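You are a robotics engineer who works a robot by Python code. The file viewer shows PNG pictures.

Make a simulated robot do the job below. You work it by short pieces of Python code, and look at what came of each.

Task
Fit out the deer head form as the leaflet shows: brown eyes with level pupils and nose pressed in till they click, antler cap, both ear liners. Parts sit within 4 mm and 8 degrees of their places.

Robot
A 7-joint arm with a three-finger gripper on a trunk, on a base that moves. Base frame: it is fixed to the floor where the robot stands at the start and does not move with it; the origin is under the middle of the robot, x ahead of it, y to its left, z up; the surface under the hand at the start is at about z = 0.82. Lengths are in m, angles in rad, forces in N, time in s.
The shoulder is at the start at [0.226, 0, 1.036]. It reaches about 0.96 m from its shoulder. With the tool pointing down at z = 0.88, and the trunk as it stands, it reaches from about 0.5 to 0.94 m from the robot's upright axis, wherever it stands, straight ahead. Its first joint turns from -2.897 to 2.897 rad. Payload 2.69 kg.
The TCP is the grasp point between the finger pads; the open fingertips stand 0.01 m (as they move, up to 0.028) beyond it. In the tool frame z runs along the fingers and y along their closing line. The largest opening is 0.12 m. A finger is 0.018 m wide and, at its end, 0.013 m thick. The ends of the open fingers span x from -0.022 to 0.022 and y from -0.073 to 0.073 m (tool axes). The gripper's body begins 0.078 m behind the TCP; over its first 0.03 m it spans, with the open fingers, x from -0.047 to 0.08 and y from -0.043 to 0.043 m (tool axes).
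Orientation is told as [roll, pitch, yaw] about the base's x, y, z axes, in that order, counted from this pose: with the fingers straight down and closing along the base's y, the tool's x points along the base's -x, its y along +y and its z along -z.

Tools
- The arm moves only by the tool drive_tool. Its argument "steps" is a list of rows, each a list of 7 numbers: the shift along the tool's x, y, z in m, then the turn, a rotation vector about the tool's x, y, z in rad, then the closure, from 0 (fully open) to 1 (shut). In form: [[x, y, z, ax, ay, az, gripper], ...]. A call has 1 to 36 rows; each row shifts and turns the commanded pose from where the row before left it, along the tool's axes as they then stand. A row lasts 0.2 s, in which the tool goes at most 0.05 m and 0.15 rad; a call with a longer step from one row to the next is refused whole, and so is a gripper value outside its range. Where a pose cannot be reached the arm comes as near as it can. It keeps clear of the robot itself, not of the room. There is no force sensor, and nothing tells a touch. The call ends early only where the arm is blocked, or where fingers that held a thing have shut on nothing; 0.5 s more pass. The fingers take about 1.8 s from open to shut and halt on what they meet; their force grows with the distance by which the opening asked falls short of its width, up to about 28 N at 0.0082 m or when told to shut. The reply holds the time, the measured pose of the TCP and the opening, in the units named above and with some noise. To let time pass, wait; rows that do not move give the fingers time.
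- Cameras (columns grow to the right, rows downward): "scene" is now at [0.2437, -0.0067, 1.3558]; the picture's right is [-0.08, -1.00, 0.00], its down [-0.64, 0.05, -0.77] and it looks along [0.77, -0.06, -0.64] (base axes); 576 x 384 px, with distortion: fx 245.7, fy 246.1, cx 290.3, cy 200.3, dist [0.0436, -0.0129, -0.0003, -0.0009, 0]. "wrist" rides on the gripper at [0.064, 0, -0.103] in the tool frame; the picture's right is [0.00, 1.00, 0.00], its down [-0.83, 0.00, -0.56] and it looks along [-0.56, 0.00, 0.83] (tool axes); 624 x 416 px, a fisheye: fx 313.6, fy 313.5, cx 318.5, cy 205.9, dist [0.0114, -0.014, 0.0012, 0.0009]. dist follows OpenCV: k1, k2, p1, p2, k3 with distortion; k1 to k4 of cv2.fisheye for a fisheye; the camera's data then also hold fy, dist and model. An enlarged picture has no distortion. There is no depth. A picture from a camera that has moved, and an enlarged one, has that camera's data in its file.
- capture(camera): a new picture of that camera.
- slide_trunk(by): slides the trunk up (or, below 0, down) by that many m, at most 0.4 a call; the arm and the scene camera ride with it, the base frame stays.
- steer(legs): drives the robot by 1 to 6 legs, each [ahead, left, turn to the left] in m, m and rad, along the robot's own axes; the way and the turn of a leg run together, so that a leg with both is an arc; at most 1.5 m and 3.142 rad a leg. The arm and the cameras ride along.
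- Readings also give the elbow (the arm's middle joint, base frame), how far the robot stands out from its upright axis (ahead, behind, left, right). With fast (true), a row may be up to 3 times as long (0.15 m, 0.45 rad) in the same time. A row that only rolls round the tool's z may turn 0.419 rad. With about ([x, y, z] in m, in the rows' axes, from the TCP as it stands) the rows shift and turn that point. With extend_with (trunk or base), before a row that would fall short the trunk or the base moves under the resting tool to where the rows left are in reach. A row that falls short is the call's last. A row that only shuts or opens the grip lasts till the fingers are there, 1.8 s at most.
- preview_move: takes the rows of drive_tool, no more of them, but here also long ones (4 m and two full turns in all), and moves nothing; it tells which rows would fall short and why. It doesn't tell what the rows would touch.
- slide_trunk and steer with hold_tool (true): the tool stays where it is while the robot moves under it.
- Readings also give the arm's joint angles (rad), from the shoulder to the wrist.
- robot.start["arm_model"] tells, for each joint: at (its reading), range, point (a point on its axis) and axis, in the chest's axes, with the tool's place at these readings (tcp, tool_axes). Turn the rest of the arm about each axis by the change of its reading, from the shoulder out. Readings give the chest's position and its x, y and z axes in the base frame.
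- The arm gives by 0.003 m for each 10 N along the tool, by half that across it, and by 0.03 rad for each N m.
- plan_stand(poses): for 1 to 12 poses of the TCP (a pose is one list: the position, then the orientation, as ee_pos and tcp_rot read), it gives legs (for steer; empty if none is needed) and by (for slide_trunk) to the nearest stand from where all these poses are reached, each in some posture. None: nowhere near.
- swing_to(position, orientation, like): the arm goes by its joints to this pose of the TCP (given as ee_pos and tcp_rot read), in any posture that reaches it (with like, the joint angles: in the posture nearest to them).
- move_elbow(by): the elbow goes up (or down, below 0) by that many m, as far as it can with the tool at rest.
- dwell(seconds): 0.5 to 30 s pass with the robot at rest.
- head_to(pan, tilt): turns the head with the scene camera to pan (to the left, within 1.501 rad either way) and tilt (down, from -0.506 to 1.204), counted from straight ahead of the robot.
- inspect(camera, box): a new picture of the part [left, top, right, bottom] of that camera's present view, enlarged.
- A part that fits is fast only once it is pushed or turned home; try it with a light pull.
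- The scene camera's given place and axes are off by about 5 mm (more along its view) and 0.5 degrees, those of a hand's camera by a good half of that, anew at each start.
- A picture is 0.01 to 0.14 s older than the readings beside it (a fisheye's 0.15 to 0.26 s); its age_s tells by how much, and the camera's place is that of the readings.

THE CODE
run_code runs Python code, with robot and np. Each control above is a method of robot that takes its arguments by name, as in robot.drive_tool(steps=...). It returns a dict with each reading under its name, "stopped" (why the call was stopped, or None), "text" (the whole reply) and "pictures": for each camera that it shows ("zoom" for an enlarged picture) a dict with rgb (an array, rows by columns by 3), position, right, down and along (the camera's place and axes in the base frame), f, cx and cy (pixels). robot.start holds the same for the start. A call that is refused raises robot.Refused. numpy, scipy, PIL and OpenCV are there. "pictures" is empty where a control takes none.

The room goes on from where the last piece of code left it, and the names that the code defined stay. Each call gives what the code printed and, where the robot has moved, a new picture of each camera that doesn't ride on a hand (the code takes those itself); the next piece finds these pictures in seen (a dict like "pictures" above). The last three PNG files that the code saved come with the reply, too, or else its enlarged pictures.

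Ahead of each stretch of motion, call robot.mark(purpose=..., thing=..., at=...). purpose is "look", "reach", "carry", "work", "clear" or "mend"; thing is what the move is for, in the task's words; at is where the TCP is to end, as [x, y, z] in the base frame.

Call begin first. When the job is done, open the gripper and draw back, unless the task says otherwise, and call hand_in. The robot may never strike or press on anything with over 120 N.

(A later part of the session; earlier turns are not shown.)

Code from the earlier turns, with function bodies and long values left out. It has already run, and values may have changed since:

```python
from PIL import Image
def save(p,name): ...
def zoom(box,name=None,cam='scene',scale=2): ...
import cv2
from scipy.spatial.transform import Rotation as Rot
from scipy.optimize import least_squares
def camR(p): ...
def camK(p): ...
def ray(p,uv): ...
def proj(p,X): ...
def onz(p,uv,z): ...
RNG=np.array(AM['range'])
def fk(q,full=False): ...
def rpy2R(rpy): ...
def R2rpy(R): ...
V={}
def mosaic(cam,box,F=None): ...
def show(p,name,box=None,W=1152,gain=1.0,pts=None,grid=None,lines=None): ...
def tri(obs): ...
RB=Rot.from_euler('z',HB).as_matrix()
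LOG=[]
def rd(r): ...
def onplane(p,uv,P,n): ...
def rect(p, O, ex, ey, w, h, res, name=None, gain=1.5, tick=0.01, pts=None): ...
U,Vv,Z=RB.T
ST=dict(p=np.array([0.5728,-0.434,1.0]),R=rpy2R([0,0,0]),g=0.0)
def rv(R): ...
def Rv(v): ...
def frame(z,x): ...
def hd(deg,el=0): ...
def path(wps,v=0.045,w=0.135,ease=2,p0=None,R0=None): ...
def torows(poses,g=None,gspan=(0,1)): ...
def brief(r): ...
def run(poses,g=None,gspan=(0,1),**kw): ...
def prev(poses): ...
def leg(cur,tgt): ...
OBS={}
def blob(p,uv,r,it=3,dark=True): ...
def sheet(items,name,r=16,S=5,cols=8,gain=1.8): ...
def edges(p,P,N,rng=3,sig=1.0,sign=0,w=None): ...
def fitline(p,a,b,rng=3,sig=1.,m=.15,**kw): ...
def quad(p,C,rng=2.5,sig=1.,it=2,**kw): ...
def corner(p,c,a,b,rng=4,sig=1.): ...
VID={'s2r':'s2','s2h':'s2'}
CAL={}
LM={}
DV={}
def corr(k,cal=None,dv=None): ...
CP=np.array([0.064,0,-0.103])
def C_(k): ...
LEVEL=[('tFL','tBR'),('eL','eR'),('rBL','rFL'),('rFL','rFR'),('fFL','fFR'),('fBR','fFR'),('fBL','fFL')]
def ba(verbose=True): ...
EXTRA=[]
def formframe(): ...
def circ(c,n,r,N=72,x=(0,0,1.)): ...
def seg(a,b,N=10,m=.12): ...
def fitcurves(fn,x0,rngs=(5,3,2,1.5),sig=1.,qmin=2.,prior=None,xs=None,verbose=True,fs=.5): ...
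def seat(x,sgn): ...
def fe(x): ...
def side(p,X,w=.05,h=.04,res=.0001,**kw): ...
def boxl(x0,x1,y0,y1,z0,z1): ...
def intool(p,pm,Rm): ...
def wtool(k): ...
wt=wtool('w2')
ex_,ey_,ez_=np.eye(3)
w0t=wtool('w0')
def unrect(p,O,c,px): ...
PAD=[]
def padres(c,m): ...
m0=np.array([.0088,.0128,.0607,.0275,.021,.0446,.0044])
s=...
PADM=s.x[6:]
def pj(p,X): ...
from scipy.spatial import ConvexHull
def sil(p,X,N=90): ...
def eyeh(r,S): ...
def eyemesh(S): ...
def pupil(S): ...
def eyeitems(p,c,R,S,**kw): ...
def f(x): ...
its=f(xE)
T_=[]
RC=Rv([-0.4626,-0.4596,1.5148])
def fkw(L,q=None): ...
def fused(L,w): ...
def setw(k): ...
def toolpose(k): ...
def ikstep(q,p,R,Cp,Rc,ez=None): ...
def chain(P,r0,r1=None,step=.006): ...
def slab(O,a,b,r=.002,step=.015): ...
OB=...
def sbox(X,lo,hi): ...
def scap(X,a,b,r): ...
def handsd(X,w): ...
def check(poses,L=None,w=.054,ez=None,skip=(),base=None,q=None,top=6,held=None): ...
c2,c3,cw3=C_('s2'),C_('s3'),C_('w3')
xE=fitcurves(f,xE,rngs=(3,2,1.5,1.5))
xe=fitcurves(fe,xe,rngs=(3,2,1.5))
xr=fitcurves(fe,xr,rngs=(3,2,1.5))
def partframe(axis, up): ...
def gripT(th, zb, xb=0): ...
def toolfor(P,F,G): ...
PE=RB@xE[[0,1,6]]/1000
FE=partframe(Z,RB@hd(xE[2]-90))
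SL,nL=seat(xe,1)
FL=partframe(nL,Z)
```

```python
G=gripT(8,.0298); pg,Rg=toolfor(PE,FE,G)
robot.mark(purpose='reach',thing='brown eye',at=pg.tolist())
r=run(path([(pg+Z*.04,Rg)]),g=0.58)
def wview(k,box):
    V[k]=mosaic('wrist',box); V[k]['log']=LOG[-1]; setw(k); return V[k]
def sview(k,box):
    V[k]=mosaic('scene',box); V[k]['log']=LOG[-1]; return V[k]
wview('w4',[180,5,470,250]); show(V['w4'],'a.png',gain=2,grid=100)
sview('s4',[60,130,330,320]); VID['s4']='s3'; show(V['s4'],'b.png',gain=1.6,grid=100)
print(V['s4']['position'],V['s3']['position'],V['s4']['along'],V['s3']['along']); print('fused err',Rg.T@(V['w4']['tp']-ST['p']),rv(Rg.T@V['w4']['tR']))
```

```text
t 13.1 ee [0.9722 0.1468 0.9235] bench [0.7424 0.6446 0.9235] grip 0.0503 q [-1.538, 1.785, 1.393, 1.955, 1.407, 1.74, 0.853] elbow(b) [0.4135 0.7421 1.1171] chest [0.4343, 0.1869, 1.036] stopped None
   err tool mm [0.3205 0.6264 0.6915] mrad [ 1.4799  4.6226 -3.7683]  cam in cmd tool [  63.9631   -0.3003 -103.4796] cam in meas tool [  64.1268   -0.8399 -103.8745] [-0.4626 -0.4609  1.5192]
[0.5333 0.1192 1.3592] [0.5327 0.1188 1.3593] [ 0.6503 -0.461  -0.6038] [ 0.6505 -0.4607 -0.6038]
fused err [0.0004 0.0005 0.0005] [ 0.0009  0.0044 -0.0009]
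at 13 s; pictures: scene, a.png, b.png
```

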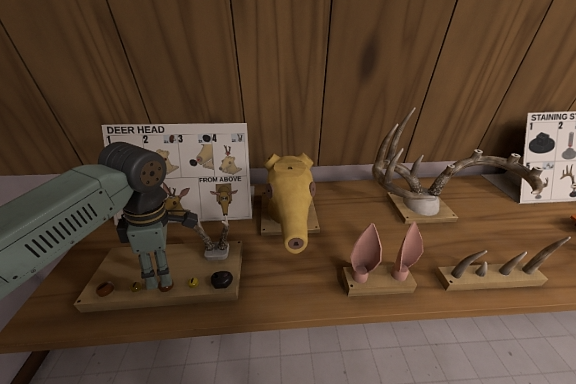

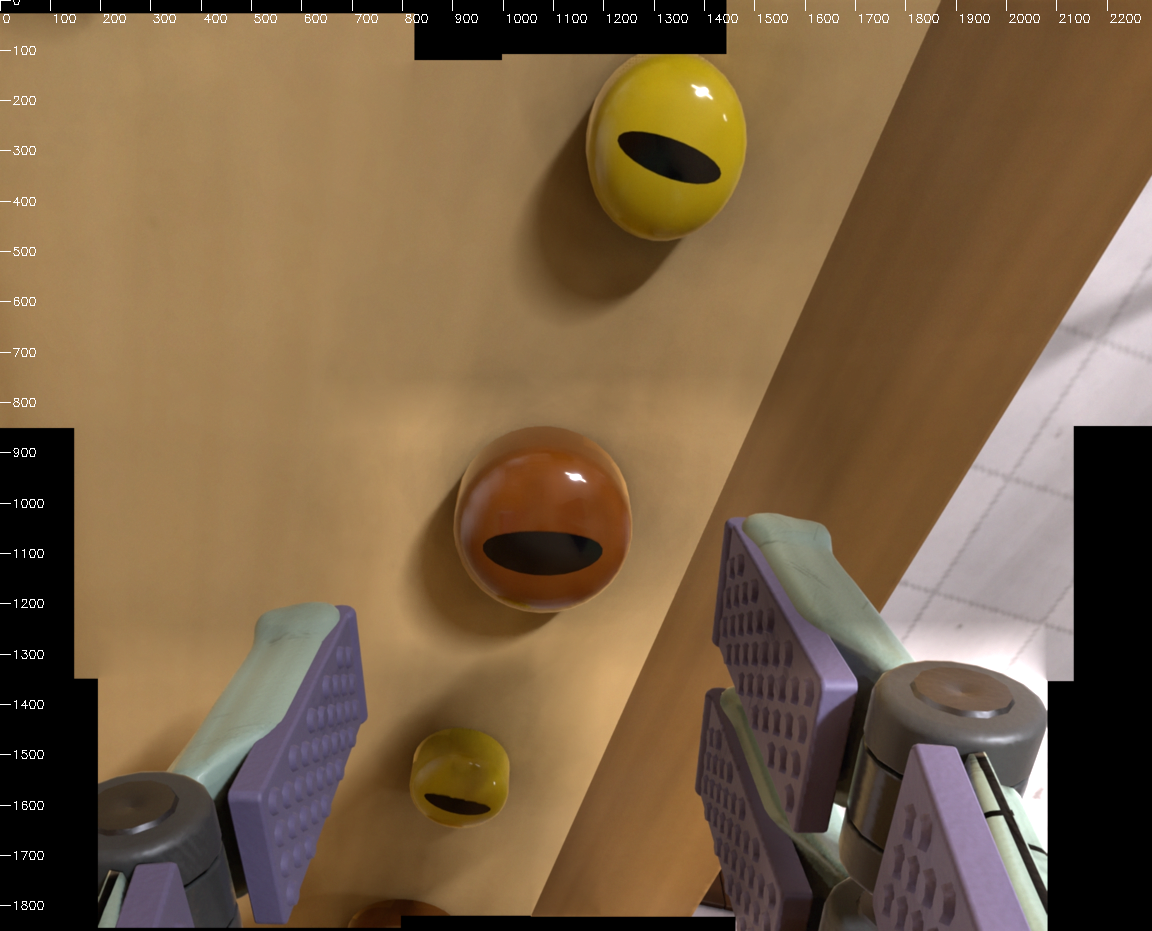

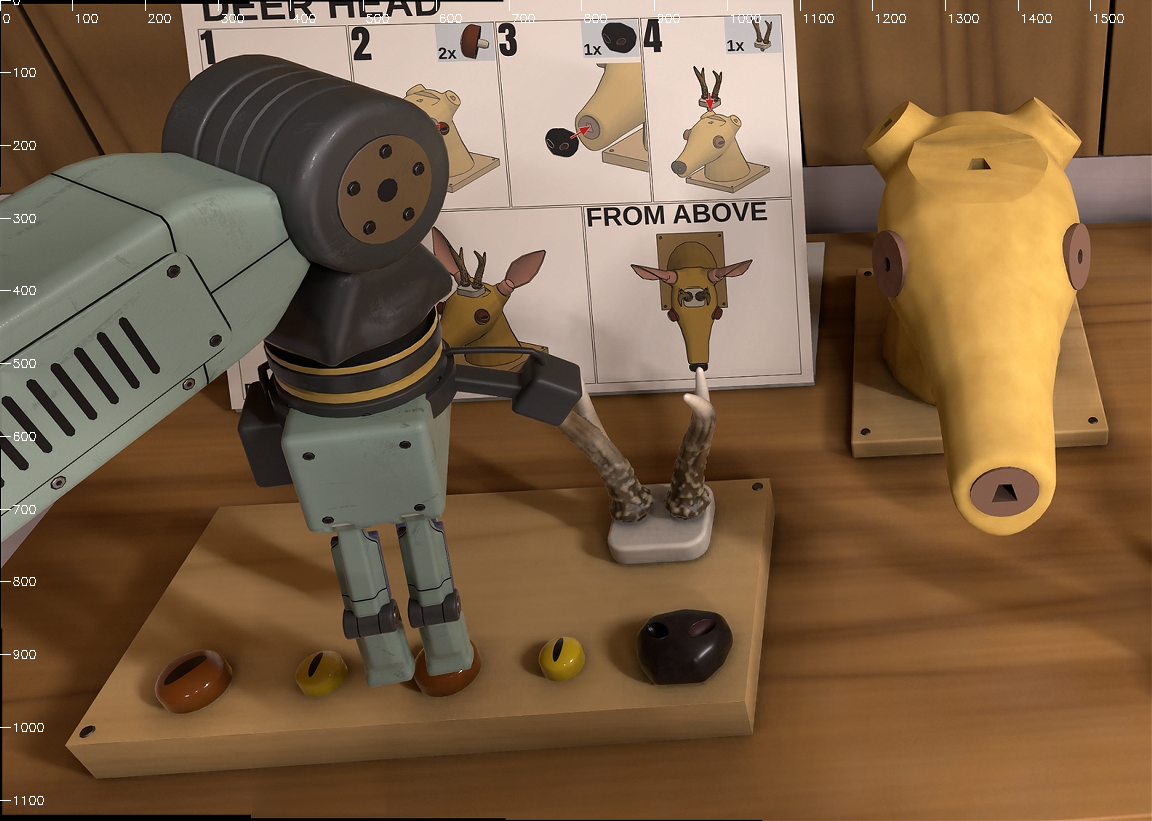

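```python
VID.pop('s4'); PAIR={'s0':'w0','s3':'w3','s4':'w4'}
HS={'H0':[-.0169,.042,-.1302],'H1':[.0169,.042,-.1302],'H2':[-.0169,.042,-.0944],'H3':[.0169,.042,-.0944]}
for i in range(4): HS['H%d'%(i+4)]=list(np.array(HS['H%d'%i])*[1,-1,1])
HOBS={}
def track(k,names=None,tol=3.,name=None):
    c=C_(k); H,W=c['rgb'].shape[:2]; its=[]; tol=tol*(4 if k[0]=='w' else 1)
    for n in names or ['tFL','tBR','fFR','fFL','fBL','eL','eR','tine','rFL','rFR','hR','hL','n','c']:
        try:
            if n in('n','c'):
                P=pj(c,[LM[n+str(i)] for i in range(4)])
                if P.min()<20 or P[:,0].max()>W-20 or P[:,1].max()>H-20: continue
                Q_=quad(c,quad(c,P,tol,1+(k[0]=='w'),it=1),tol/2,1+(k[0]=='w')); d=Q_-P
                if np.abs(d).max()<tol and np.abs(d-d.mean(0)).max()<tol/4:
                    for i in range(4): OBS[n+str(i),k]=Q_[i]; its.append((n+str(i),k,Q_[i]))
                continue
            if n not in LM: continue
            P=pj(c,LM[n]); zz=(LM[n]-c['position'])@c['along']
            if zz<.03 or P.min()<20 or P[0]>W-20 or P[1]>H-20: continue
            u=blob(c,P,max(9,c['f']*.0065/zz))
            if np.linalg.norm(u-P)<tol: OBS[n,k]=u; its.append((n,k,u))
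        except Exception as e: pass
    if k in PAIR:
        tp,tR=toolpose(PAIR[k])
        for n,x in HS.items():
            X=tp+tR@x; d=c['position']-X
            if np.sign(x[1])*tR[:,1]@d/np.linalg.norm(d)<.25: continue
            P=pj(c,X)
            if P.min()<20 or P[0]>W-20 or P[1]>H-20: continue
            try:
                u=blob(c,P,max(10,c['f']*.0034/(-d@c['along'])))
                if np.linalg.norm(u-P)<8: HOBS[n,k]=u; its.append((n,k,u))
            except Exception: pass
    if name and its: sheet(its,name)
    return its
HOFF=np.zeros(3)
def handres(cal,dv,X=None):
    out=[]; cc={}
    for (n,k),uv in HOBS.items():
        if k not in cc:
            w=PAIR[k]; d=dv.get(w,np.zeros(6)); cc[k]=corr(k,cal,dv)+(V[w]['tp']+d[:3],cv2.Rodrigues(d[3:])[0]@V[w]['tR'])
        o,R,tp,tR=cc[k]; x=np.array(HS[n]); Xc=(tp+tR@(x+cal.get('hoff',HOFF)*[np.sign(x[0]),np.sign(x[1]),1])-o)@R
        out.append((Xc[:2]/Xc[2]*V[k]['f']+[V[k]['cx'],V[k]['cy']]-uv)/.4)
    return np.concatenate(out)
def ba(verbose=True):
    names=sorted({n for n,k in OBS}); names=[n for n in names if len({VID.get(k,k) for m,k in OBS if m==n})>1]
    ks=sorted({k for n,k in OBS if n in names}); vs=sorted({VID.get(k,k) for k in ks}|{PAIR[k] for n,k in HOBS})
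    for n in names:
        if n not in LM: LM[n]=tri([(C_(k),uv) for (m,k),uv in OBS.items() if m==n])[0]
    X0=np.array([LM[n] for n in names])
    x0=np.r_[CAL['scene'],CAL['wrist'],CAL.get('hoff',np.zeros(3)),np.concatenate([DV.get(k,np.zeros(6)) for k in vs]),X0.ravel()]
    ob={k:([names.index(n) for (n,kk) in OBS if kk==k and n in names],np.array([uv for (n,kk),uv in OBS.items() if kk==k and n in names])) for k in ks}
    sg={k:np.array([(0.3 if k[0]=='s' else 1.0)*(5 if names[i][0]=='p' or names[i][:2]=='tc' else 1) for i in ob[k][0]]) for k in ks}
    lv=np.array([(names.index(a),names.index(b)) for a,b in LEVEL if a in names and b in names])
    def un(x): return dict(scene=x[:6],wrist=x[6:12],hoff=x[12:15]),{k:x[15+6*i:21+6*i] for i,k in enumerate(vs)},x[15+6*len(vs):].reshape(-1,3)
    def res(x,det=False):
        cal,dv,X=un(x); out=[cal['scene']/[.004,.004,.006,.006,.006,.006],cal['wrist']/[.002,.002,.003,.004,.004,.004],cal['hoff']/.001,(X[lv[:,0],2]-X[lv[:,1],2])/.0002,(X-X0).ravel()/.05,handres(cal,dv)]; D={}
        for f in EXTRA: out.append(f(cal,dv,dict(zip(names,X))))
        for k in vs: out.append(dv[k]/V[k].get('sig',[.0003,.0003,.0003,.0004,.0004,.0005]))
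        for k in ks:
            o,R=corr(k,cal,dv); Xc=(X[ob[k][0]]-o)@R; e=Xc[:,:2]/Xc[:,2:]*V[k]['f']+[V[k]['cx'],V[k]['cy']]-ob[k][1]; D[k]=e; out.append((e/sg[k][:,None]).ravel())
        return D if det else np.concatenate(out)
    s=least_squares(res,x0,x_scale=1e-3,loss='soft_l1',f_scale=2.5,max_nfev=15); cal,dv,X=un(s.x); CAL.update(cal);DV.update(dv);LM.update(dict(zip(names,X)))
    sd=np.sqrt(np.diag(np.linalg.inv(s.jac.T@s.jac)))
    if verbose:
        print('cost',s.cost); print('scene',cal['scene']*1e3,sd[:6]*1e3); print('wrist',cal['wrist']*1e3,sd[6:12]*1e3,'hoff',cal['hoff']*1e3); print('hand',(handres(cal,dv)*.4).round(1)[-16:])
        D=res(s.x,True)
        for k in vs:
            if verbose is True or k in verbose: print(k,(dv[k]*1e3).round(1),' '.join('%s:%.1f'%(names[i],np.linalg.norm(a)) for i,a in zip(ob[k][0],D[k])) if k in D else '')
    return names
LM['hL']=seat(xe,1)[0]; LM['fFL']=onz(C_('s3'),OBS['fFL','s3'],LM['fFR'][2]); LM['fBL']=onz(C_('s3'),OBS['fBL','s3'],LM['fFR'][2])
its=track('s0',['x'])+track('s3',['x'])+track('s4'); sheet(its,'a.png'); ba()
c2,c3,cw3,cw4=C_('s2'),C_('s3'),C_('w3'),C_('w4')
def f(x):
    S=x[7:]; out=[]
    for p in (c2,c3,cw3,cw4): out+=eyeitems(p,RB@x[[0,1,6]]/1000,RB@Rv([0,0,np.radians(x[2])]),S)
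    for p in (c2,c3): out+=eyeitems(p,RB@x[[3,4,6]]/1000,RB@Rv([0,0,np.radians(x[5])]),S)
    return out
xE=fitcurves(f,xE,rngs=(4,3,2,1.5,1.5)); print(xE); ES=xE[7:]
def showfit(its,name,W=480,gain=2,cols=3):
    T_=[]; ps=[]
    for it in its:
        if not any(it[0] is p for p in ps): ps.append(it[0])
    for p in ps:
        Ls=[pj(p,it[1]) for it in its if it[0] is p]; P=np.vstack(Ls); c=(P.max(0)+P.min(0))/2; r=np.abs(P-c).max()*1.25
        T_.append(show(p,None,box=[c[0]-r,c[1]-r,c[0]+r,c[1]+r+1],W=W,gain=gain,lines=Ls)[:W])
    cols=min(cols,len(T_))
    while len(T_)%cols: T_.append(T_[0]*0)
    Image.fromarray(np.vstack([np.hstack(T_[i:i+cols]) for i in range(0,len(T_),cols)])).save(name)
showfit(f(xE)[:8],'b.png',cols=2,W=500)
PE=RB@xE[[0,1,6]]/1000; tp,tR=toolpose('w4'); print('eye in tool after 40mm down',tR.T@(PE-tp+Z*.04))
```

```text
cost 22.650537020338152
scene [-0.5618 -0.4882  1.2226 -1.1125  7.9534  0.6155] [0.6116 0.6358 0.577  0.5868 0.8534 0.6267]
wrist [ 1.6723 -0.3959  2.8092 -0.22   -0.0903  0.3032] [0.2899 0.2391 0.2338 1.7188 1.8848 1.3579] hoff [ 0.0487  0.5153 -0.044 ]
hand [-0.1  0.1  0.3  0.2 -0.3 -0.3  0.  -0.1  0.1 -0.  -0.1  0.2  0.1 -0.1 -0.1  0. ]
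s0 [-0.1  0.   0.1  0.2 -0.  -0. ] tFL:0.0 tBR:0.1 eR:0.0 tine:0.0 rFL:0.1 rBL:0.1 rFR:0.0
s1 [-0.1 -0.  -0.1 -0.1  0.3  0.1] tFL:0.2 tBR:0.1
s2 [ 0.   0.1  0.  -0.  -0.1 -0.1] tFL:0.4 tBR:0.2 fFR:0.1 eL:0.2 eR:0.1 hR:0.2 n0:0.1 n1:0.0 n2:0.1 n3:0.1 c0:0.1 c1:0.1 c2:0.2 c3:0.1 tcBL:0.7
s3 [-0.  -0.1  0.  -0.2  0.1 -0. ] tFL:0.1 tBR:0.1 fFL:0.1 fFR:0.1 eL:0.2 tine:0.0 rBL:0.2 rFL:0.2 rFR:0.1 hR:0.2 hL:0.2 py1:0.1 p2:0.2 py2:0.4 n0:0.1 n1:0.0 n2:0.1 n3:0.0 c0:0.3 c1:0.2 c2:0.1 c3:0.1 tcBL:0.4 fBL:0.0
s4 [ 0.  -0.1 -0.  -0.1 -0.  -0. ] tFL:0.1 tBR:0.2 fFR:0.1 fFL:0.1 fBL:0.0 hR:0.2 hL:0.2 n0:0.1 n1:0.0 n2:0.0 n3:0.0 c0:0.3 c1:0.3 c2:0.1 c3:0.2
w0 [ 0.3  0.4 -0.2  0.6 -0.2  0.9] eR:0.2 tine:0.3 fFR:0.3 rFL:0.1 rBL:0.4
w3 [-0.2 -0.1 -0.3 -0.5 -0.   0.1] p2:0.7 py1:0.7 py2:1.2 tcBL:2.8
w4 [ 0.3 -0.1  0.5 -0.   0.6  0.3] 
n 678 mad px 0.47 sd [0.0286 0.0197 0.3558 0.0472 0.0496 0.6076 0.0863 0.0368 0.1662 0.137  0.0312 0.0581 0.0314 0.041 ]
[741.5282 648.7859  16.4768 739.3639 778.3293 -39.0899 854.4486  15.5961   9.8336   7.1169   0.7737  10.0685   4.1802  15.5502]
eye in tool after 40mm down [-0.0003  0.0002  0.03  ]
at 13 s; pictures: a.png, b.png
```

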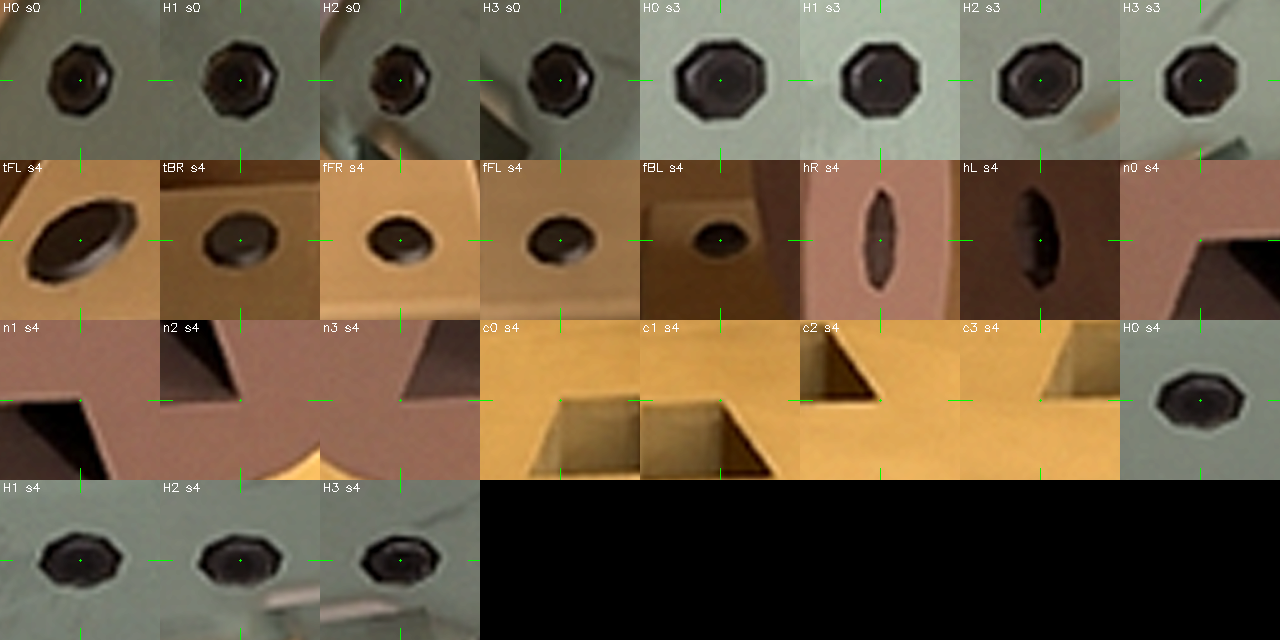

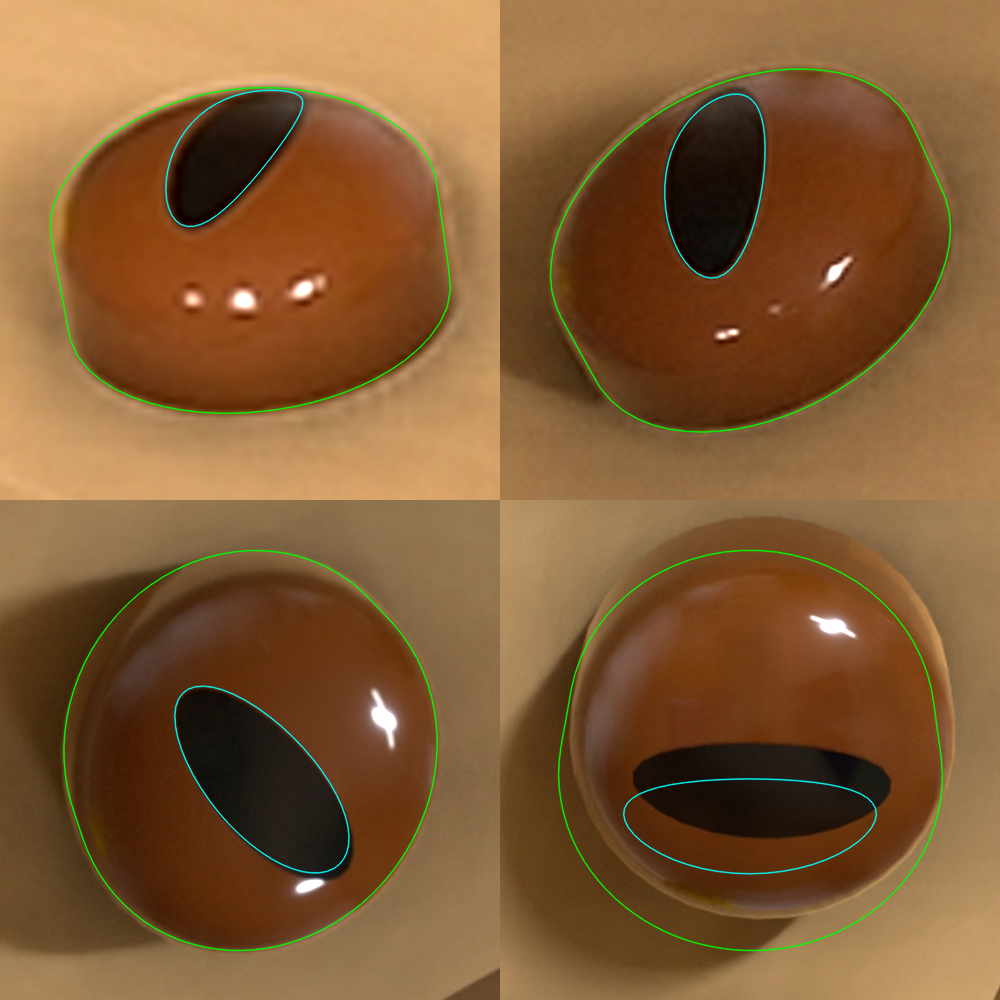

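```python
print(V['w4']['base']['age_s'])
r=robot.dwell(seconds=0.5); brief(r)
V['w4old']=V['w4']; wview('w4',[180,5,470,250]); cw4=C_('w4')
showfit(f(xE)[6:8],'b.png',W=600)
```

```text
0.235
t 13.6 ee [0.9723 0.1467 0.9236] bench [0.7425 0.6446 0.9236] grip 0.0503 q [-1.538, 1.785, 1.393, 1.953, 1.405, 1.742, 0.852] elbow(b) [0.4135 0.7421 1.1171] chest [0.4343, 0.1869, 1.036] stopped None
   err tool mm [0.3735 0.5021 0.5831] mrad [-0.6546  5.6263 -4.7546]  cam in cmd tool [  63.9037    0.8396 -104.0772] cam in meas tool [  64.1156    0.7093 -104.3008] [-0.4633 -0.4613  1.5159]
at 14 s; pictures: scene, b.png
```

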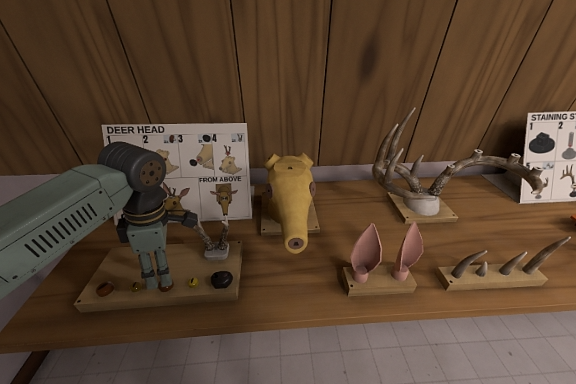

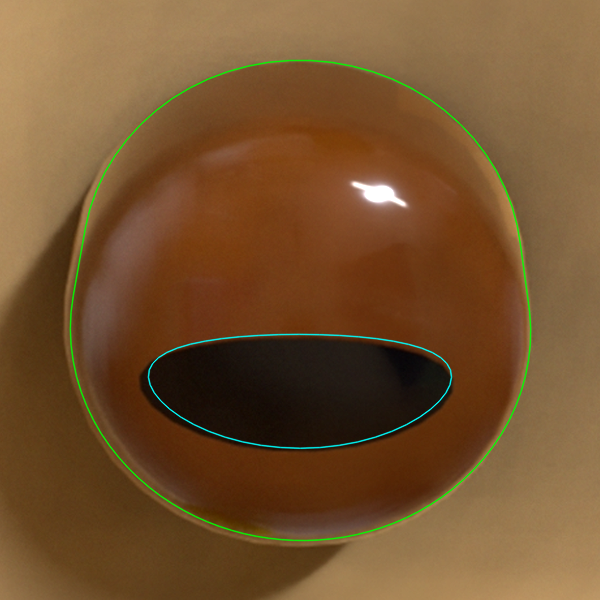

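```python
def shifted(p,d): q=dict(p); q['position']=p['position']+d; return q
def f2(x):
    S=x[7:14]; out=[]
    for p in (c2,c3,shifted(cw3,x[14:17]/1000),shifted(cw4,x[17:20]/1000)): out+=eyeitems(p,RB@x[[0,1,6]]/1000,RB@Rv([0,0,np.radians(x[2])]),S)
    for p in (c2,c3): out+=eyeitems(p,RB@x[[3,4,6]]/1000,RB@Rv([0,0,np.radians(x[5])]),S)
    return out
x=fitcurves(f2,np.r_[xE,np.zeros(6)],rngs=(5,4,3,2,1.5,1.5),prior=lambda x:np.tile(x[14:]*.7,30)); print(x); xE=x[:14]; ES=xE[7:]
showfit(f2(x)[:8],'b.png',cols=2,W=500)
FO,FR=formframe(); xe=fitcurves(fe,xe,rngs=(3,2,1.5)); xr=fitcurves(fe,xr,rngs=(3,2,1.5))
SL,nL=seat(xe,1); FL=partframe(nL,Z); pi_,Ri=toolfor(SL,FL,G)
def mid(Ra,Rb,t): return Ra@Rv(rv(Ra.T@Rb)*t)
WP=[(pg+Z*.018,Rg,.01),(pg+Z*.09,Rg),(pi_+nL*.15+Z*.025-U*.03,mid(Rg,Ri,.65)),(pi_+nL*.045,Ri,.03)]
b=path(WP,p0=pg,R0=Rg); check(b,w=.032,skip=['tray'],held=np.array([[0,0,.024,.018]])); prev(b)
```

```text
n 986 mad px 0.33 sd [0.0523 0.042  0.1271 0.0517 0.0576 0.38   0.0689 0.035  0.231  0.2073 0.0217 0.0225 0.0131 0.027  0.0867 0.0276 0.0866 0.0624 0.0582 0.1129]
[742.1411 649.141   16.127  739.8047 778.8082 -39.0029 854.2136  15.789    8.03     8.4523   0.559   10.3079   4.1798  15.8884   1.0669  -0.2645  -0.0879
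   0.2922  -0.235   -0.6319]
n 209 mad px 0.25 sd [0.0702 0.0145 0.0451 0.0687 0.0748 0.0266]
n 213 mad px 0.12 sd [0.0561 0.0099 0.0277 0.027  0.0199 0.0142]
 ik err 0.0000 lim 0.18 q [-1.4   1.23  1.12  1.81  0.96  1.17  0.8 ] elbow [0.456 0.724 0.929] wrist [0.775 0.674 1.093]
   bench/held 24@0, cap/motor 26@20, cap/fingers 26@20, cap/cam 28@0, cap/body 32@0, bench/fingers 35@0
20 rows; every row is in reach
at 14 s; pictures: scene, b.png
```

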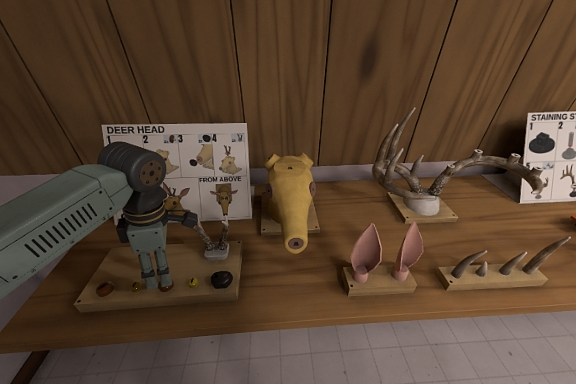

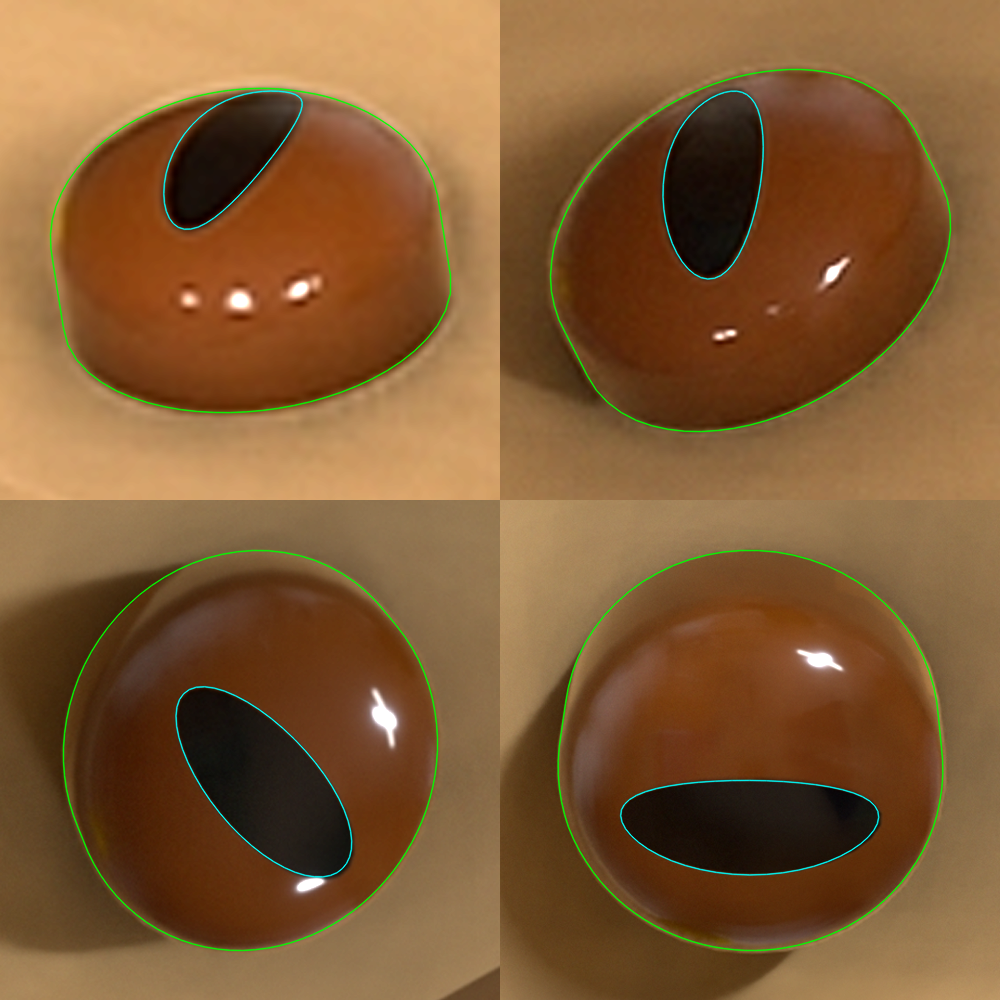

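```python
def grip(g):
    r=robot.drive_tool(steps=[[0,0,0,0,0,0,float(g)]]); ST['g']=float(g); brief(r); return r
def runrows(rows,end):
    r=robot.drive_tool(steps=rows); ST.update(p=end[0].copy(),R=end[1].copy(),g=rows[-1][6]); brief(r)
    if r['stopped']: raise RuntimeError('stopped: %s'%r['stopped'])
    return r
def still(g,n=1): return [[0,0,0,0,0,0,float(g)] for _ in range(n)]
pp=path([(pg-Z*.0003,Rg,.015)])
r=runrows(torows(pp,g=0.65)+still(1.0,2),pp[-1])
wview('w5',[235,90,400,260]); sview('s5',[120,240,210,310])
tp,tR=toolpose('w5'); PE=RB@xE[[0,1,6]]/1000; print(tR.T@(PE-tp))
its=eyeitems(C_('w5'),PE,RB@Rv([0,0,np.radians(xE[2])]),ES)
show(V['w5'],'a.png',gain=2,W=900,lines=[pj(i[0],i[1]) for i in its]); show(V['s5'],'b.png',gain=2,W=900)
```

```text
t 16.0 ee [0.9741 0.1474 0.8842] bench [0.7437 0.6462 0.8842] grip 0.03 q [-1.538, 1.742, 1.468, 1.986, 1.478, 1.689, 0.833] elbow(b) [0.4157 0.7433 1.101 ] chest [0.4343, 0.1869, 1.036] stopped None
   err tool mm [-0.9221 -1.0254 -0.1437] mrad [ 1.0491 -1.3804 -6.7313]  cam in cmd tool [  64.2974   -0.2044 -101.305 ] cam in meas tool [  65.0731    1.1533 -101.2523] [-0.4631 -0.4617  1.5164]
[0.0006 0.0002 0.0296]
at 16 s; pictures: scene, a.png, b.png
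```

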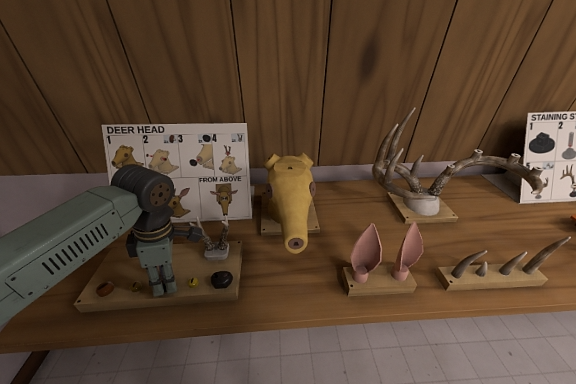

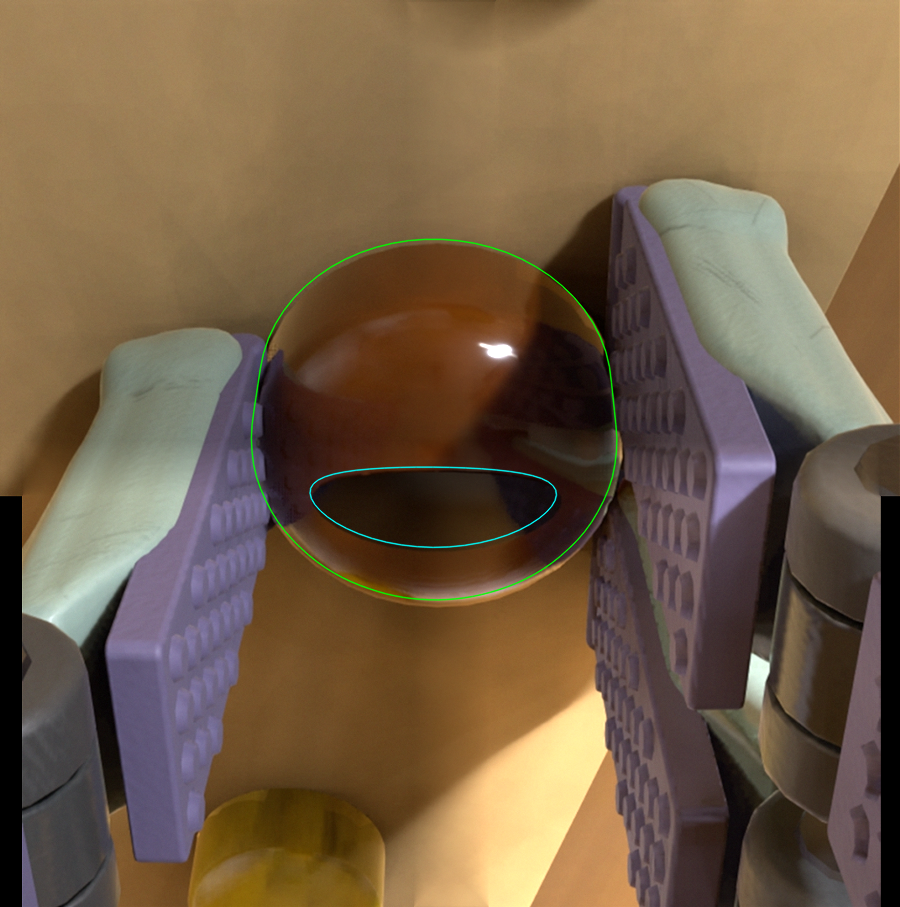

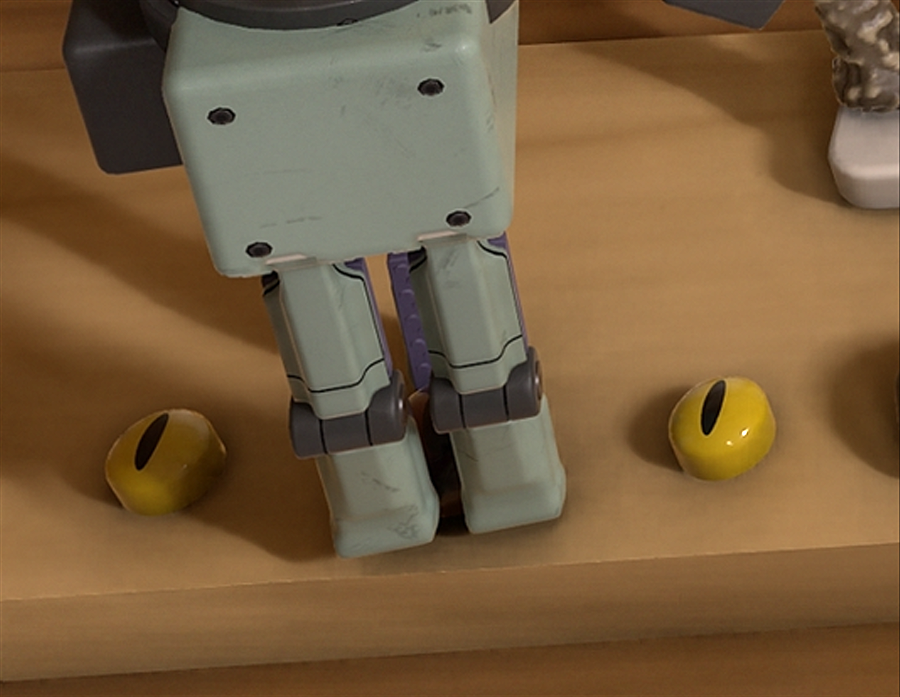

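```python
def settle():
    r=robot.dwell(seconds=0.5); return brief(r)
robot.mark(purpose='carry',thing='brown eye',at=pi_.tolist())
r=run(path(WP)); settle()
wview('w6',[150,0,490,260]); sview('s6',[90,130,330,290]); PAIR['s6']='w6'
show(V['w6'],'a.png',gain=2,grid=100); show(V['s6'],'b.png',gain=1.6,grid=100)
```

```text
t 20.6 ee [ 0.9932 -0.0672  1.0144] bench [0.8748 0.4752 1.0144] grip 0.03 q [-1.426, 1.283, 1.173, 1.81, 0.904, 1.119, 0.829] elbow(b) [0.4505 0.7321 0.9452] chest [0.4349, 0.1866, 1.035] stopped None
   err tool mm [-0.5353 -0.3165 -0.0543] mrad [ 2.314  -4.4561 -1.1692]  cam in cmd tool [  64.7921   -1.3867 -102.8708] cam in meas tool [  64.87     -1.2323 -103.1039] [-0.4634 -0.4602  1.5178]
t 21.1 ee [ 0.9932 -0.0671  1.0144] bench [0.8747 0.4752 1.0144] grip 0.03 q [-1.426, 1.285, 1.173, 1.81, 0.904, 1.121, 0.829] elbow(b) [0.4505 0.7321 0.9452] chest [0.4349, 0.1865, 1.035] stopped None
   err tool mm [-0.5681 -0.3064 -0.1482] mrad [ 2.314  -4.4561 -1.1692]  cam in cmd tool [  64.8832   -1.4862 -102.9133] cam in meas tool [  64.9942   -1.3416 -103.0529] [-0.4641 -0.4604  1.5178]
at 21 s; pictures: scene, a.png, b.png
```

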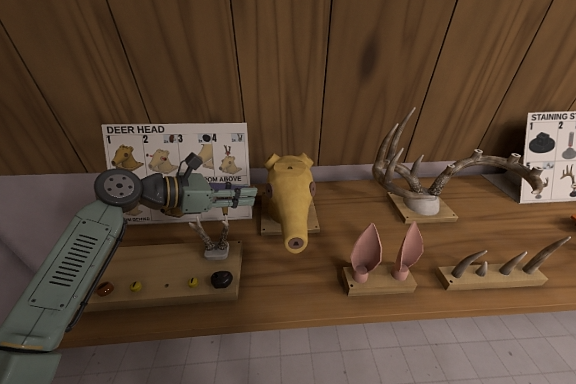

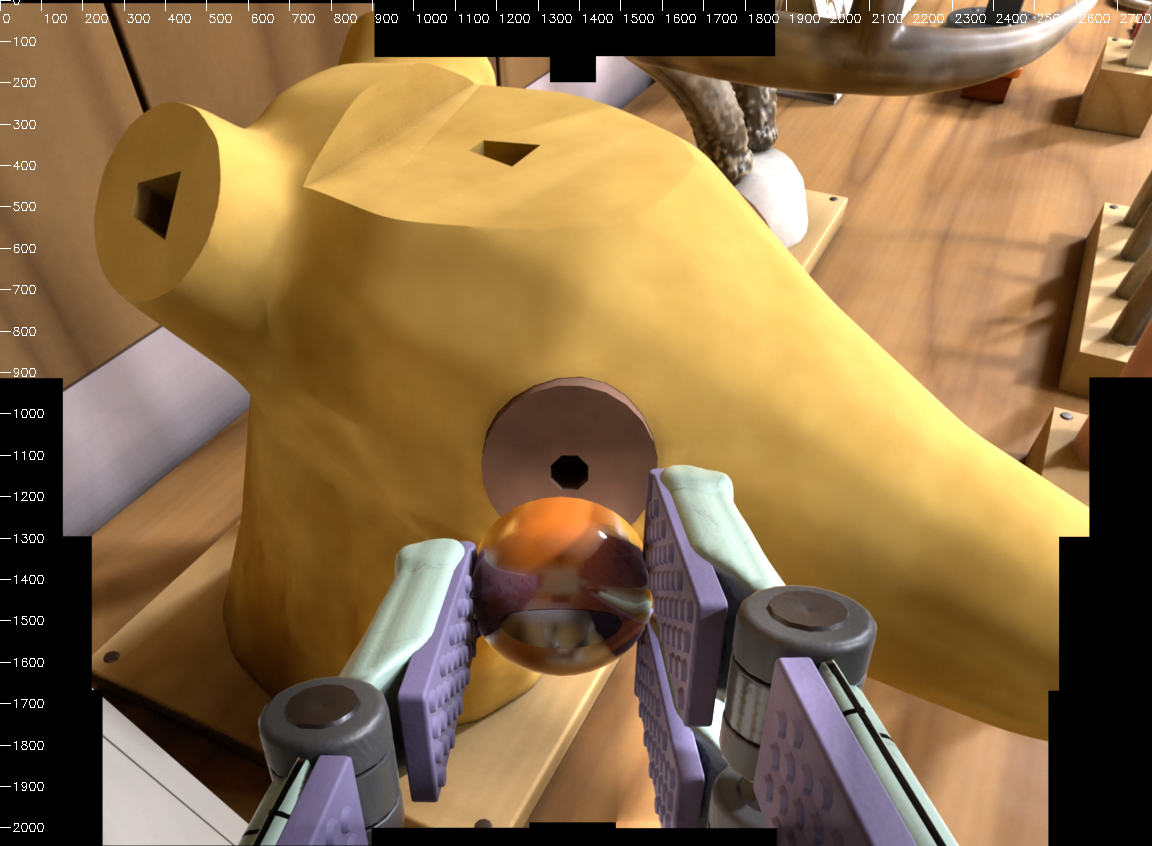

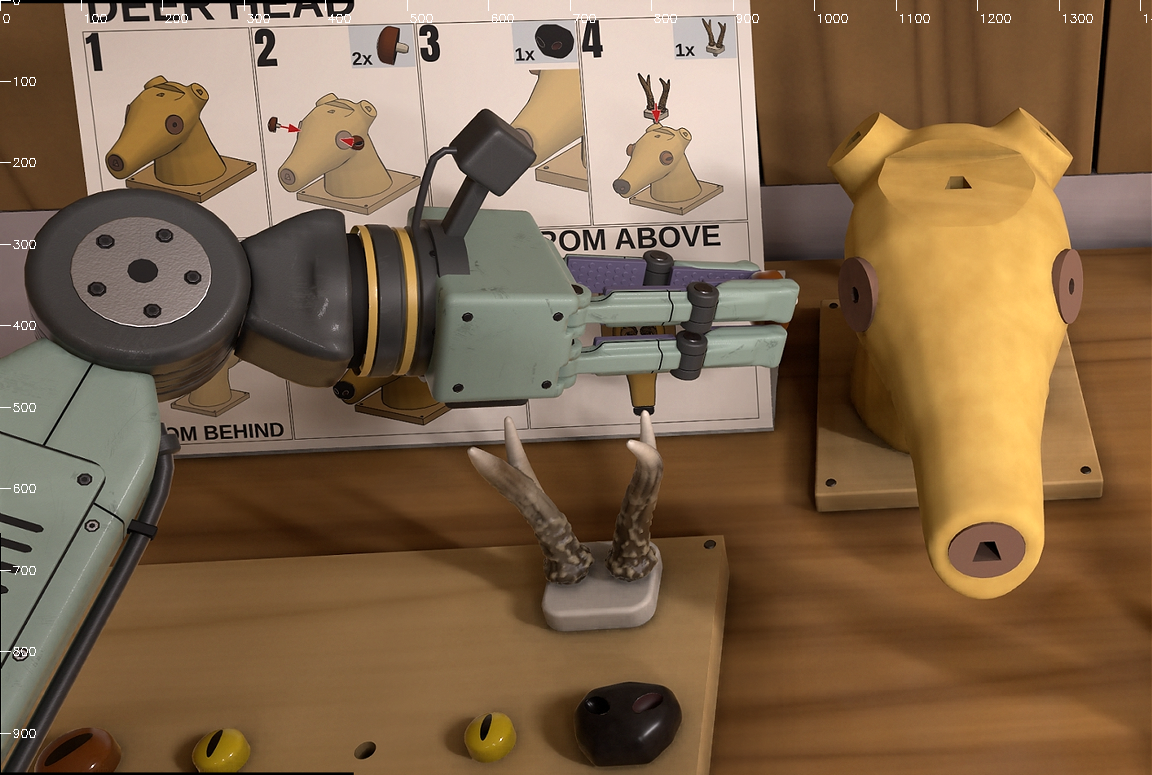

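```python
sc=V['w6']['rgb'].shape[1]/1152
Cq=quad(V['w6'],np.array([(135,215),(137,185),(180,171),(165,240)])*sc,5,2)
for i in range(4): OBS['l%d'%i,'w6']=Cq[i]
its=track('w6')+track('s6'); sheet(its+[('l%d'%i,'w6',Cq[i]) for i in range(4)],'a.png'); ba(['w6','s6','w4'])
def fiteye(k,G0,prior=(1,1,1,.02,.02,.1),rngs=(6,4,3,2,1.5),extra=None):
    p=wtool(k); R0=G0[1]@Rv([0,0,np.pi/2])
    def g(x):
        c=G0[0]+x[:3]/1000; R=Rv(x[3:])@R0; cc=pj(p,c+R[:,2]*.008)
        def mask(P): d=P-cc; return np.abs(d[:,1])>0.42*np.abs(d[:,0])
        return [(p,sil(p,c+eyemesh(ES)@R.T),dict(mask=mask)),(p,c+pupil(ES)@R.T)]
    x=fitcurves(g,np.zeros(6),rngs=rngs,prior=lambda x:x/np.array(prior)*.3,xs=[1,1,1,.05,.05,.05]); print('in hand',(G0[0]*1000+x[:3]),'deg',np.degrees(x[3:]))
    return (G0[0]+x[:3]/1000,Rv(x[3:])@G0[1]),g(x)
G5,i5=fiteye('w5',G); G6,i6=fiteye('w6',G)
c2,c3,cw6=C_('s2'),C_('s3'),C_('w6'); FO,FR=formframe(); xe=fitcurves(fe,xe,rngs=(3,2,1.5)); xr=fitcurves(fe,xr,rngs=(3,2,1.5)); SL,nL=seat(xe,1); print(xe,xr,(LM['hL']-SL)*1e3)
showfit(i5+i6+[(cw6,circ(SL,nL,xe[5]/1000)),(cw6,circ(SL,nL,.0042))],'b.png',W=500)
tp,tR=toolpose('w6'); FL=partframe(nL,Z)
print('eye base in seat frame',FL.T@(tp+tR@G6[0]-SL)*1e3,'rot deg',np.degrees(rv(FL.T@tR@G6[1])), 'hole by ray',FL.T@(onplane(cw6,OBS['hL','w6'],SL,nL)-SL)*1e3)
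```

```text
cost 55.048200924950955
scene [-0.1376  0.6137  1.9781 -1.2339  7.3921  0.3343] [0.5794 0.4867 0.4918 0.5619 0.7977 0.5871]
wrist [ 1.8858  0.0008  2.8684  2.8454 -1.8566  2.0872] [0.2614 0.1922 0.2296 1.2263 1.6825 1.3763] hoff [0.0615 0.3045 1.5286]
hand [ 0.1  0.1 -0.   0.   0.   0.  -0.1 -0.1  0.  -0.3  0.3  0.1 -0.4  0.  -0.1  0.4]
s6 [ 0.  -0.1 -0.1 -0.1  0.   0.1] tBR:0.2 fFR:0.1 fFL:0.1 fBL:0.1 hR:0.1 hL:0.1 n0:0.1 n1:0.0 n2:0.0 n3:0.1 c0:0.1 c1:0.1 c2:0.1 c3:0.1
w4 [ 0.1 -0.2  0.2  0.3  0.2  0.1] 
w6 [ 0.5 -0.2  0.2 -0.1 -2.8 -0.5] eR:8.9 rFR:2.8
n 123 mad px 0.41 sd [0.0504 0.0291 0.0842 0.0041 0.0016 0.0047]
in hand [ 0.428   0.4304 28.7172] deg [ 0.0018 -0.9118 -0.0134]
n 121 mad px 0.36 sd [0.0405 0.0231 0.0686 0.0034 0.0017 0.0044]
in hand [ 0.4523  0.5446 28.8924] deg [-0.4334 -0.0012 -0.5111]
n 211 mad px 0.24 sd [0.0671 0.0136 0.0429 0.0647 0.071  0.0255]
n 213 mad px 0.11 sd [0.0532 0.0094 0.0263 0.0256 0.0188 0.0135]
[-46.0941  57.4226 995.0837 115.564   11.3259  19.9055] [  57.5637   55.9809 1032.3094   76.5521   45.9083   21.3471] [-4.6715  2.3493  3.5859]
Traceback (most recent call last):
  File "code32", line 18, in <module>
    print('eye base in seat frame',FL.T@(tp+tR@G6[0]-SL)*1e3,'rot deg',np.degrees(rv(FL.T@tR@G6[1])), 'hole by ray',FL.T@(onplane(cw6,OBS['hL','w6'],SL,nL)-SL)*1e3)
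                                                                                                                                      ~~~^^^^^^^^^^^
KeyError: ('hL', 'w6')
at 21 s; pictures: a.png, b.png
```

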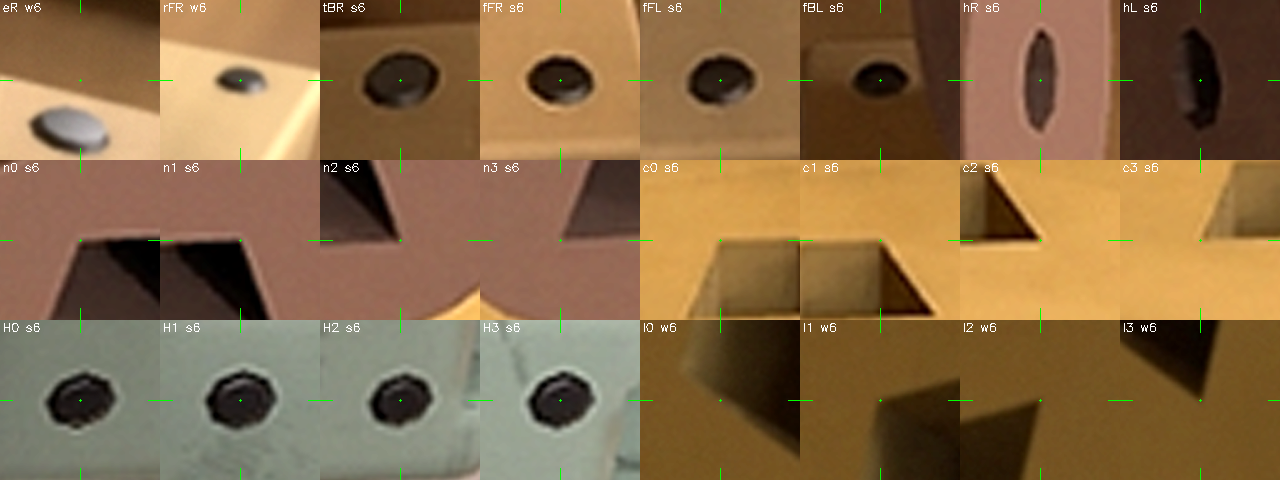

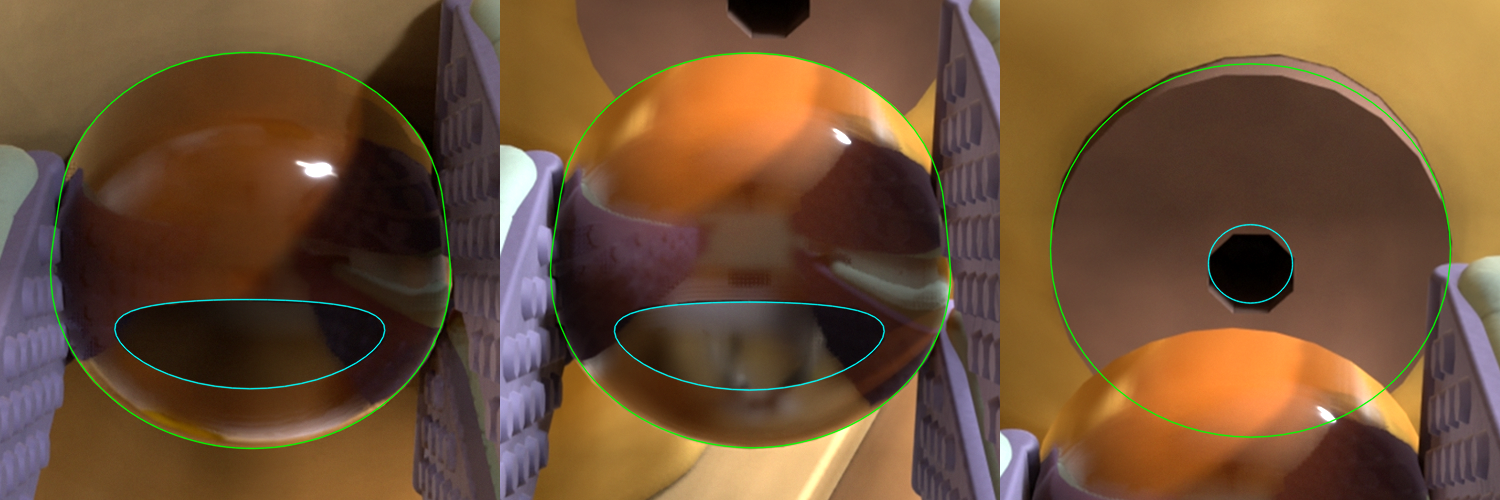

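```python
OBS.pop(('eR','w6')); w6=V['w6']
OBS['hL','w6']=blob(w6,np.array([570,472])*sc,58); OBS['fBL','w6']=blob(w6,np.array([111,657])*sc,30)
Cq=quad(w6,np.array([(471,152),(485,141),(540,145),(512,166)])*sc,5,2)
for i in range(4): OBS['c%d'%i,'w6']=Cq[i]
OBS['l0','w6']=OBS['l0','w6']+np.array([-38,-29])/2.5
Cq=quad(w6,[OBS['l%d'%i,'w6'] for i in range(4)],3,2)
for i in range(4): OBS['l%d'%i,'w6']=Cq[i]
c=OBS['hL','w6']; a=np.radians(np.arange(8)*45+22.5); O8=quad(w6,c+np.c_[np.cos(a)*49,np.sin(a)*45],4,1.5); print(O8.mean(0)-c); OBS['hL','w6']=O8.mean(0)
sheet([(n,k,uv,60 if n=='hL' else 32) for (n,k),uv in OBS.items() if k=='w6']+[('o','w6',u) for u in O8],'a.png',gain=2.5)
ba(['w6','s6','w4','w3','w0'])
G6,i6=fiteye('w6',G)
c2,c3,cw6=C_('s2'),C_('s3'),C_('w6'); FO,FR=formframe(); xe=fitcurves(fe,xe,rngs=(3,2,1.5)); xr=fitcurves(fe,xr,rngs=(3,2,1.5)); SL,nL=seat(xe,1); print(xe,xr,(LM['hL']-SL)*1e3)
showfit(i6+[(cw6,circ(SL,nL,xe[5]/1000)),(cw6,circ(SL,nL,.0042)),(dict(cw6),circ(*seat(xr,1),xr[5]/1000))],'b.png',W=500)
tp,tR=toolpose('w6'); FL=partframe(nL,Z)
print('eye base in seat frame',FL.T@(tp+tR@G6[0]-SL)*1e3,'rot deg',np.degrees(rv(FL.T@tR@G6[1])), 'hole by ray',FL.T@(onplane(cw6,OBS['hL','w6'],SL,nL)-SL)*1e3)
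print('oct',(onplane(cw6,O8,SL,nL)-SL)@FL*1e3)
print('true-cmd',ST['R'].T@(tp-ST['p'])*1e3,rv(ST['R'].T@tR)*1e3)
```

```text
[-0.4581  0.4556]
cost 31.024320865381494
scene [-0.3941  0.097   1.6579 -1.3507  7.358   0.2755] [0.503  0.4704 0.4579 0.531  0.7156 0.5674]
wrist [ 1.5978 -0.4022  2.8874  0.4011  0.2834 -0.2912] [0.212  0.1664 0.221  1.0447 1.2675 1.1238] hoff [0.0409 0.8291 0.4171]
hand [ 0.  -0.  -0.  -0.   0.   0.1 -0.  -0.   0.  -0.2  0.1 -0.  -0.1 -0.1 -0.   0.1]
s6 [ 0.1 -0.1 -0.1  0.1  0.   0. ] tBR:0.2 fFR:0.1 fFL:0.1 fBL:0.1 hR:0.1 hL:0.1 n0:0.1 n1:0.0 n2:0.0 n3:0.0 c0:0.2 c1:0.1 c2:0.1 c3:0.1
w0 [ 0.3  0.5 -0.5  1.3  0.   1.3] eR:0.2 tine:0.7 fFR:0.2 rFL:0.3 rBL:0.5
w3 [-0.3  0.3 -0.6 -0.7 -0.1 -0.1] p2:0.8 py1:0.4 py2:1.8 tcBL:3.4
w4 [ 0.1 -0.   0.2  0.1  0.1 -0. ] 
w6 [ 0.3 -1.   1.  -0.7 -0.2  0.9] rFR:0.5 hL:0.4 fBL:0.5 c0:0.2 c1:0.1 c2:0.5 c3:0.1
n 121 mad px 0.36 sd [0.0407 0.0232 0.0687 0.0034 0.0017 0.0044]
in hand [ 0.4554  0.5126 28.9807] deg [-0.4594 -0.1392 -0.6911]
n 209 mad px 0.25 sd [0.0718 0.0149 0.0461 0.0703 0.0765 0.0272]
n 213 mad px 0.11 sd [0.0536 0.0095 0.0265 0.0257 0.019  0.0136]
[-46.0151  57.4193 995.5756 115.5696  11.2814  19.9265] [  57.6554   55.9843 1032.8189   76.5452   45.9071   21.3508] [-0.3101 -0.1286  0.0824]
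eye base in seat frame [ 2.1228  0.9791 44.647 ] rot deg [-0.2718  0.4228  0.662 ] hole by ray [ 0.1418 -0.3083 -0.    ]
oct [[-1.8522 -4.4988 -0.    ]
 [-4.0961 -2.2015 -0.    ]
 [-3.7723  1.4092  0.    ]
 [-1.1453  3.8994 -0.    ]
 [ 1.7522  3.9391 -0.    ]
 [ 4.1562  1.4818 -0.    ]
 [ 4.1422 -2.026  -0.    ]
 [ 1.662  -4.4893 -0.    ]]
true-cmd [ 1.075  -1.0344  0.7081] [ 2.1753 -5.139   1.1281]
at 21 s; pictures: a.png, b.png
```

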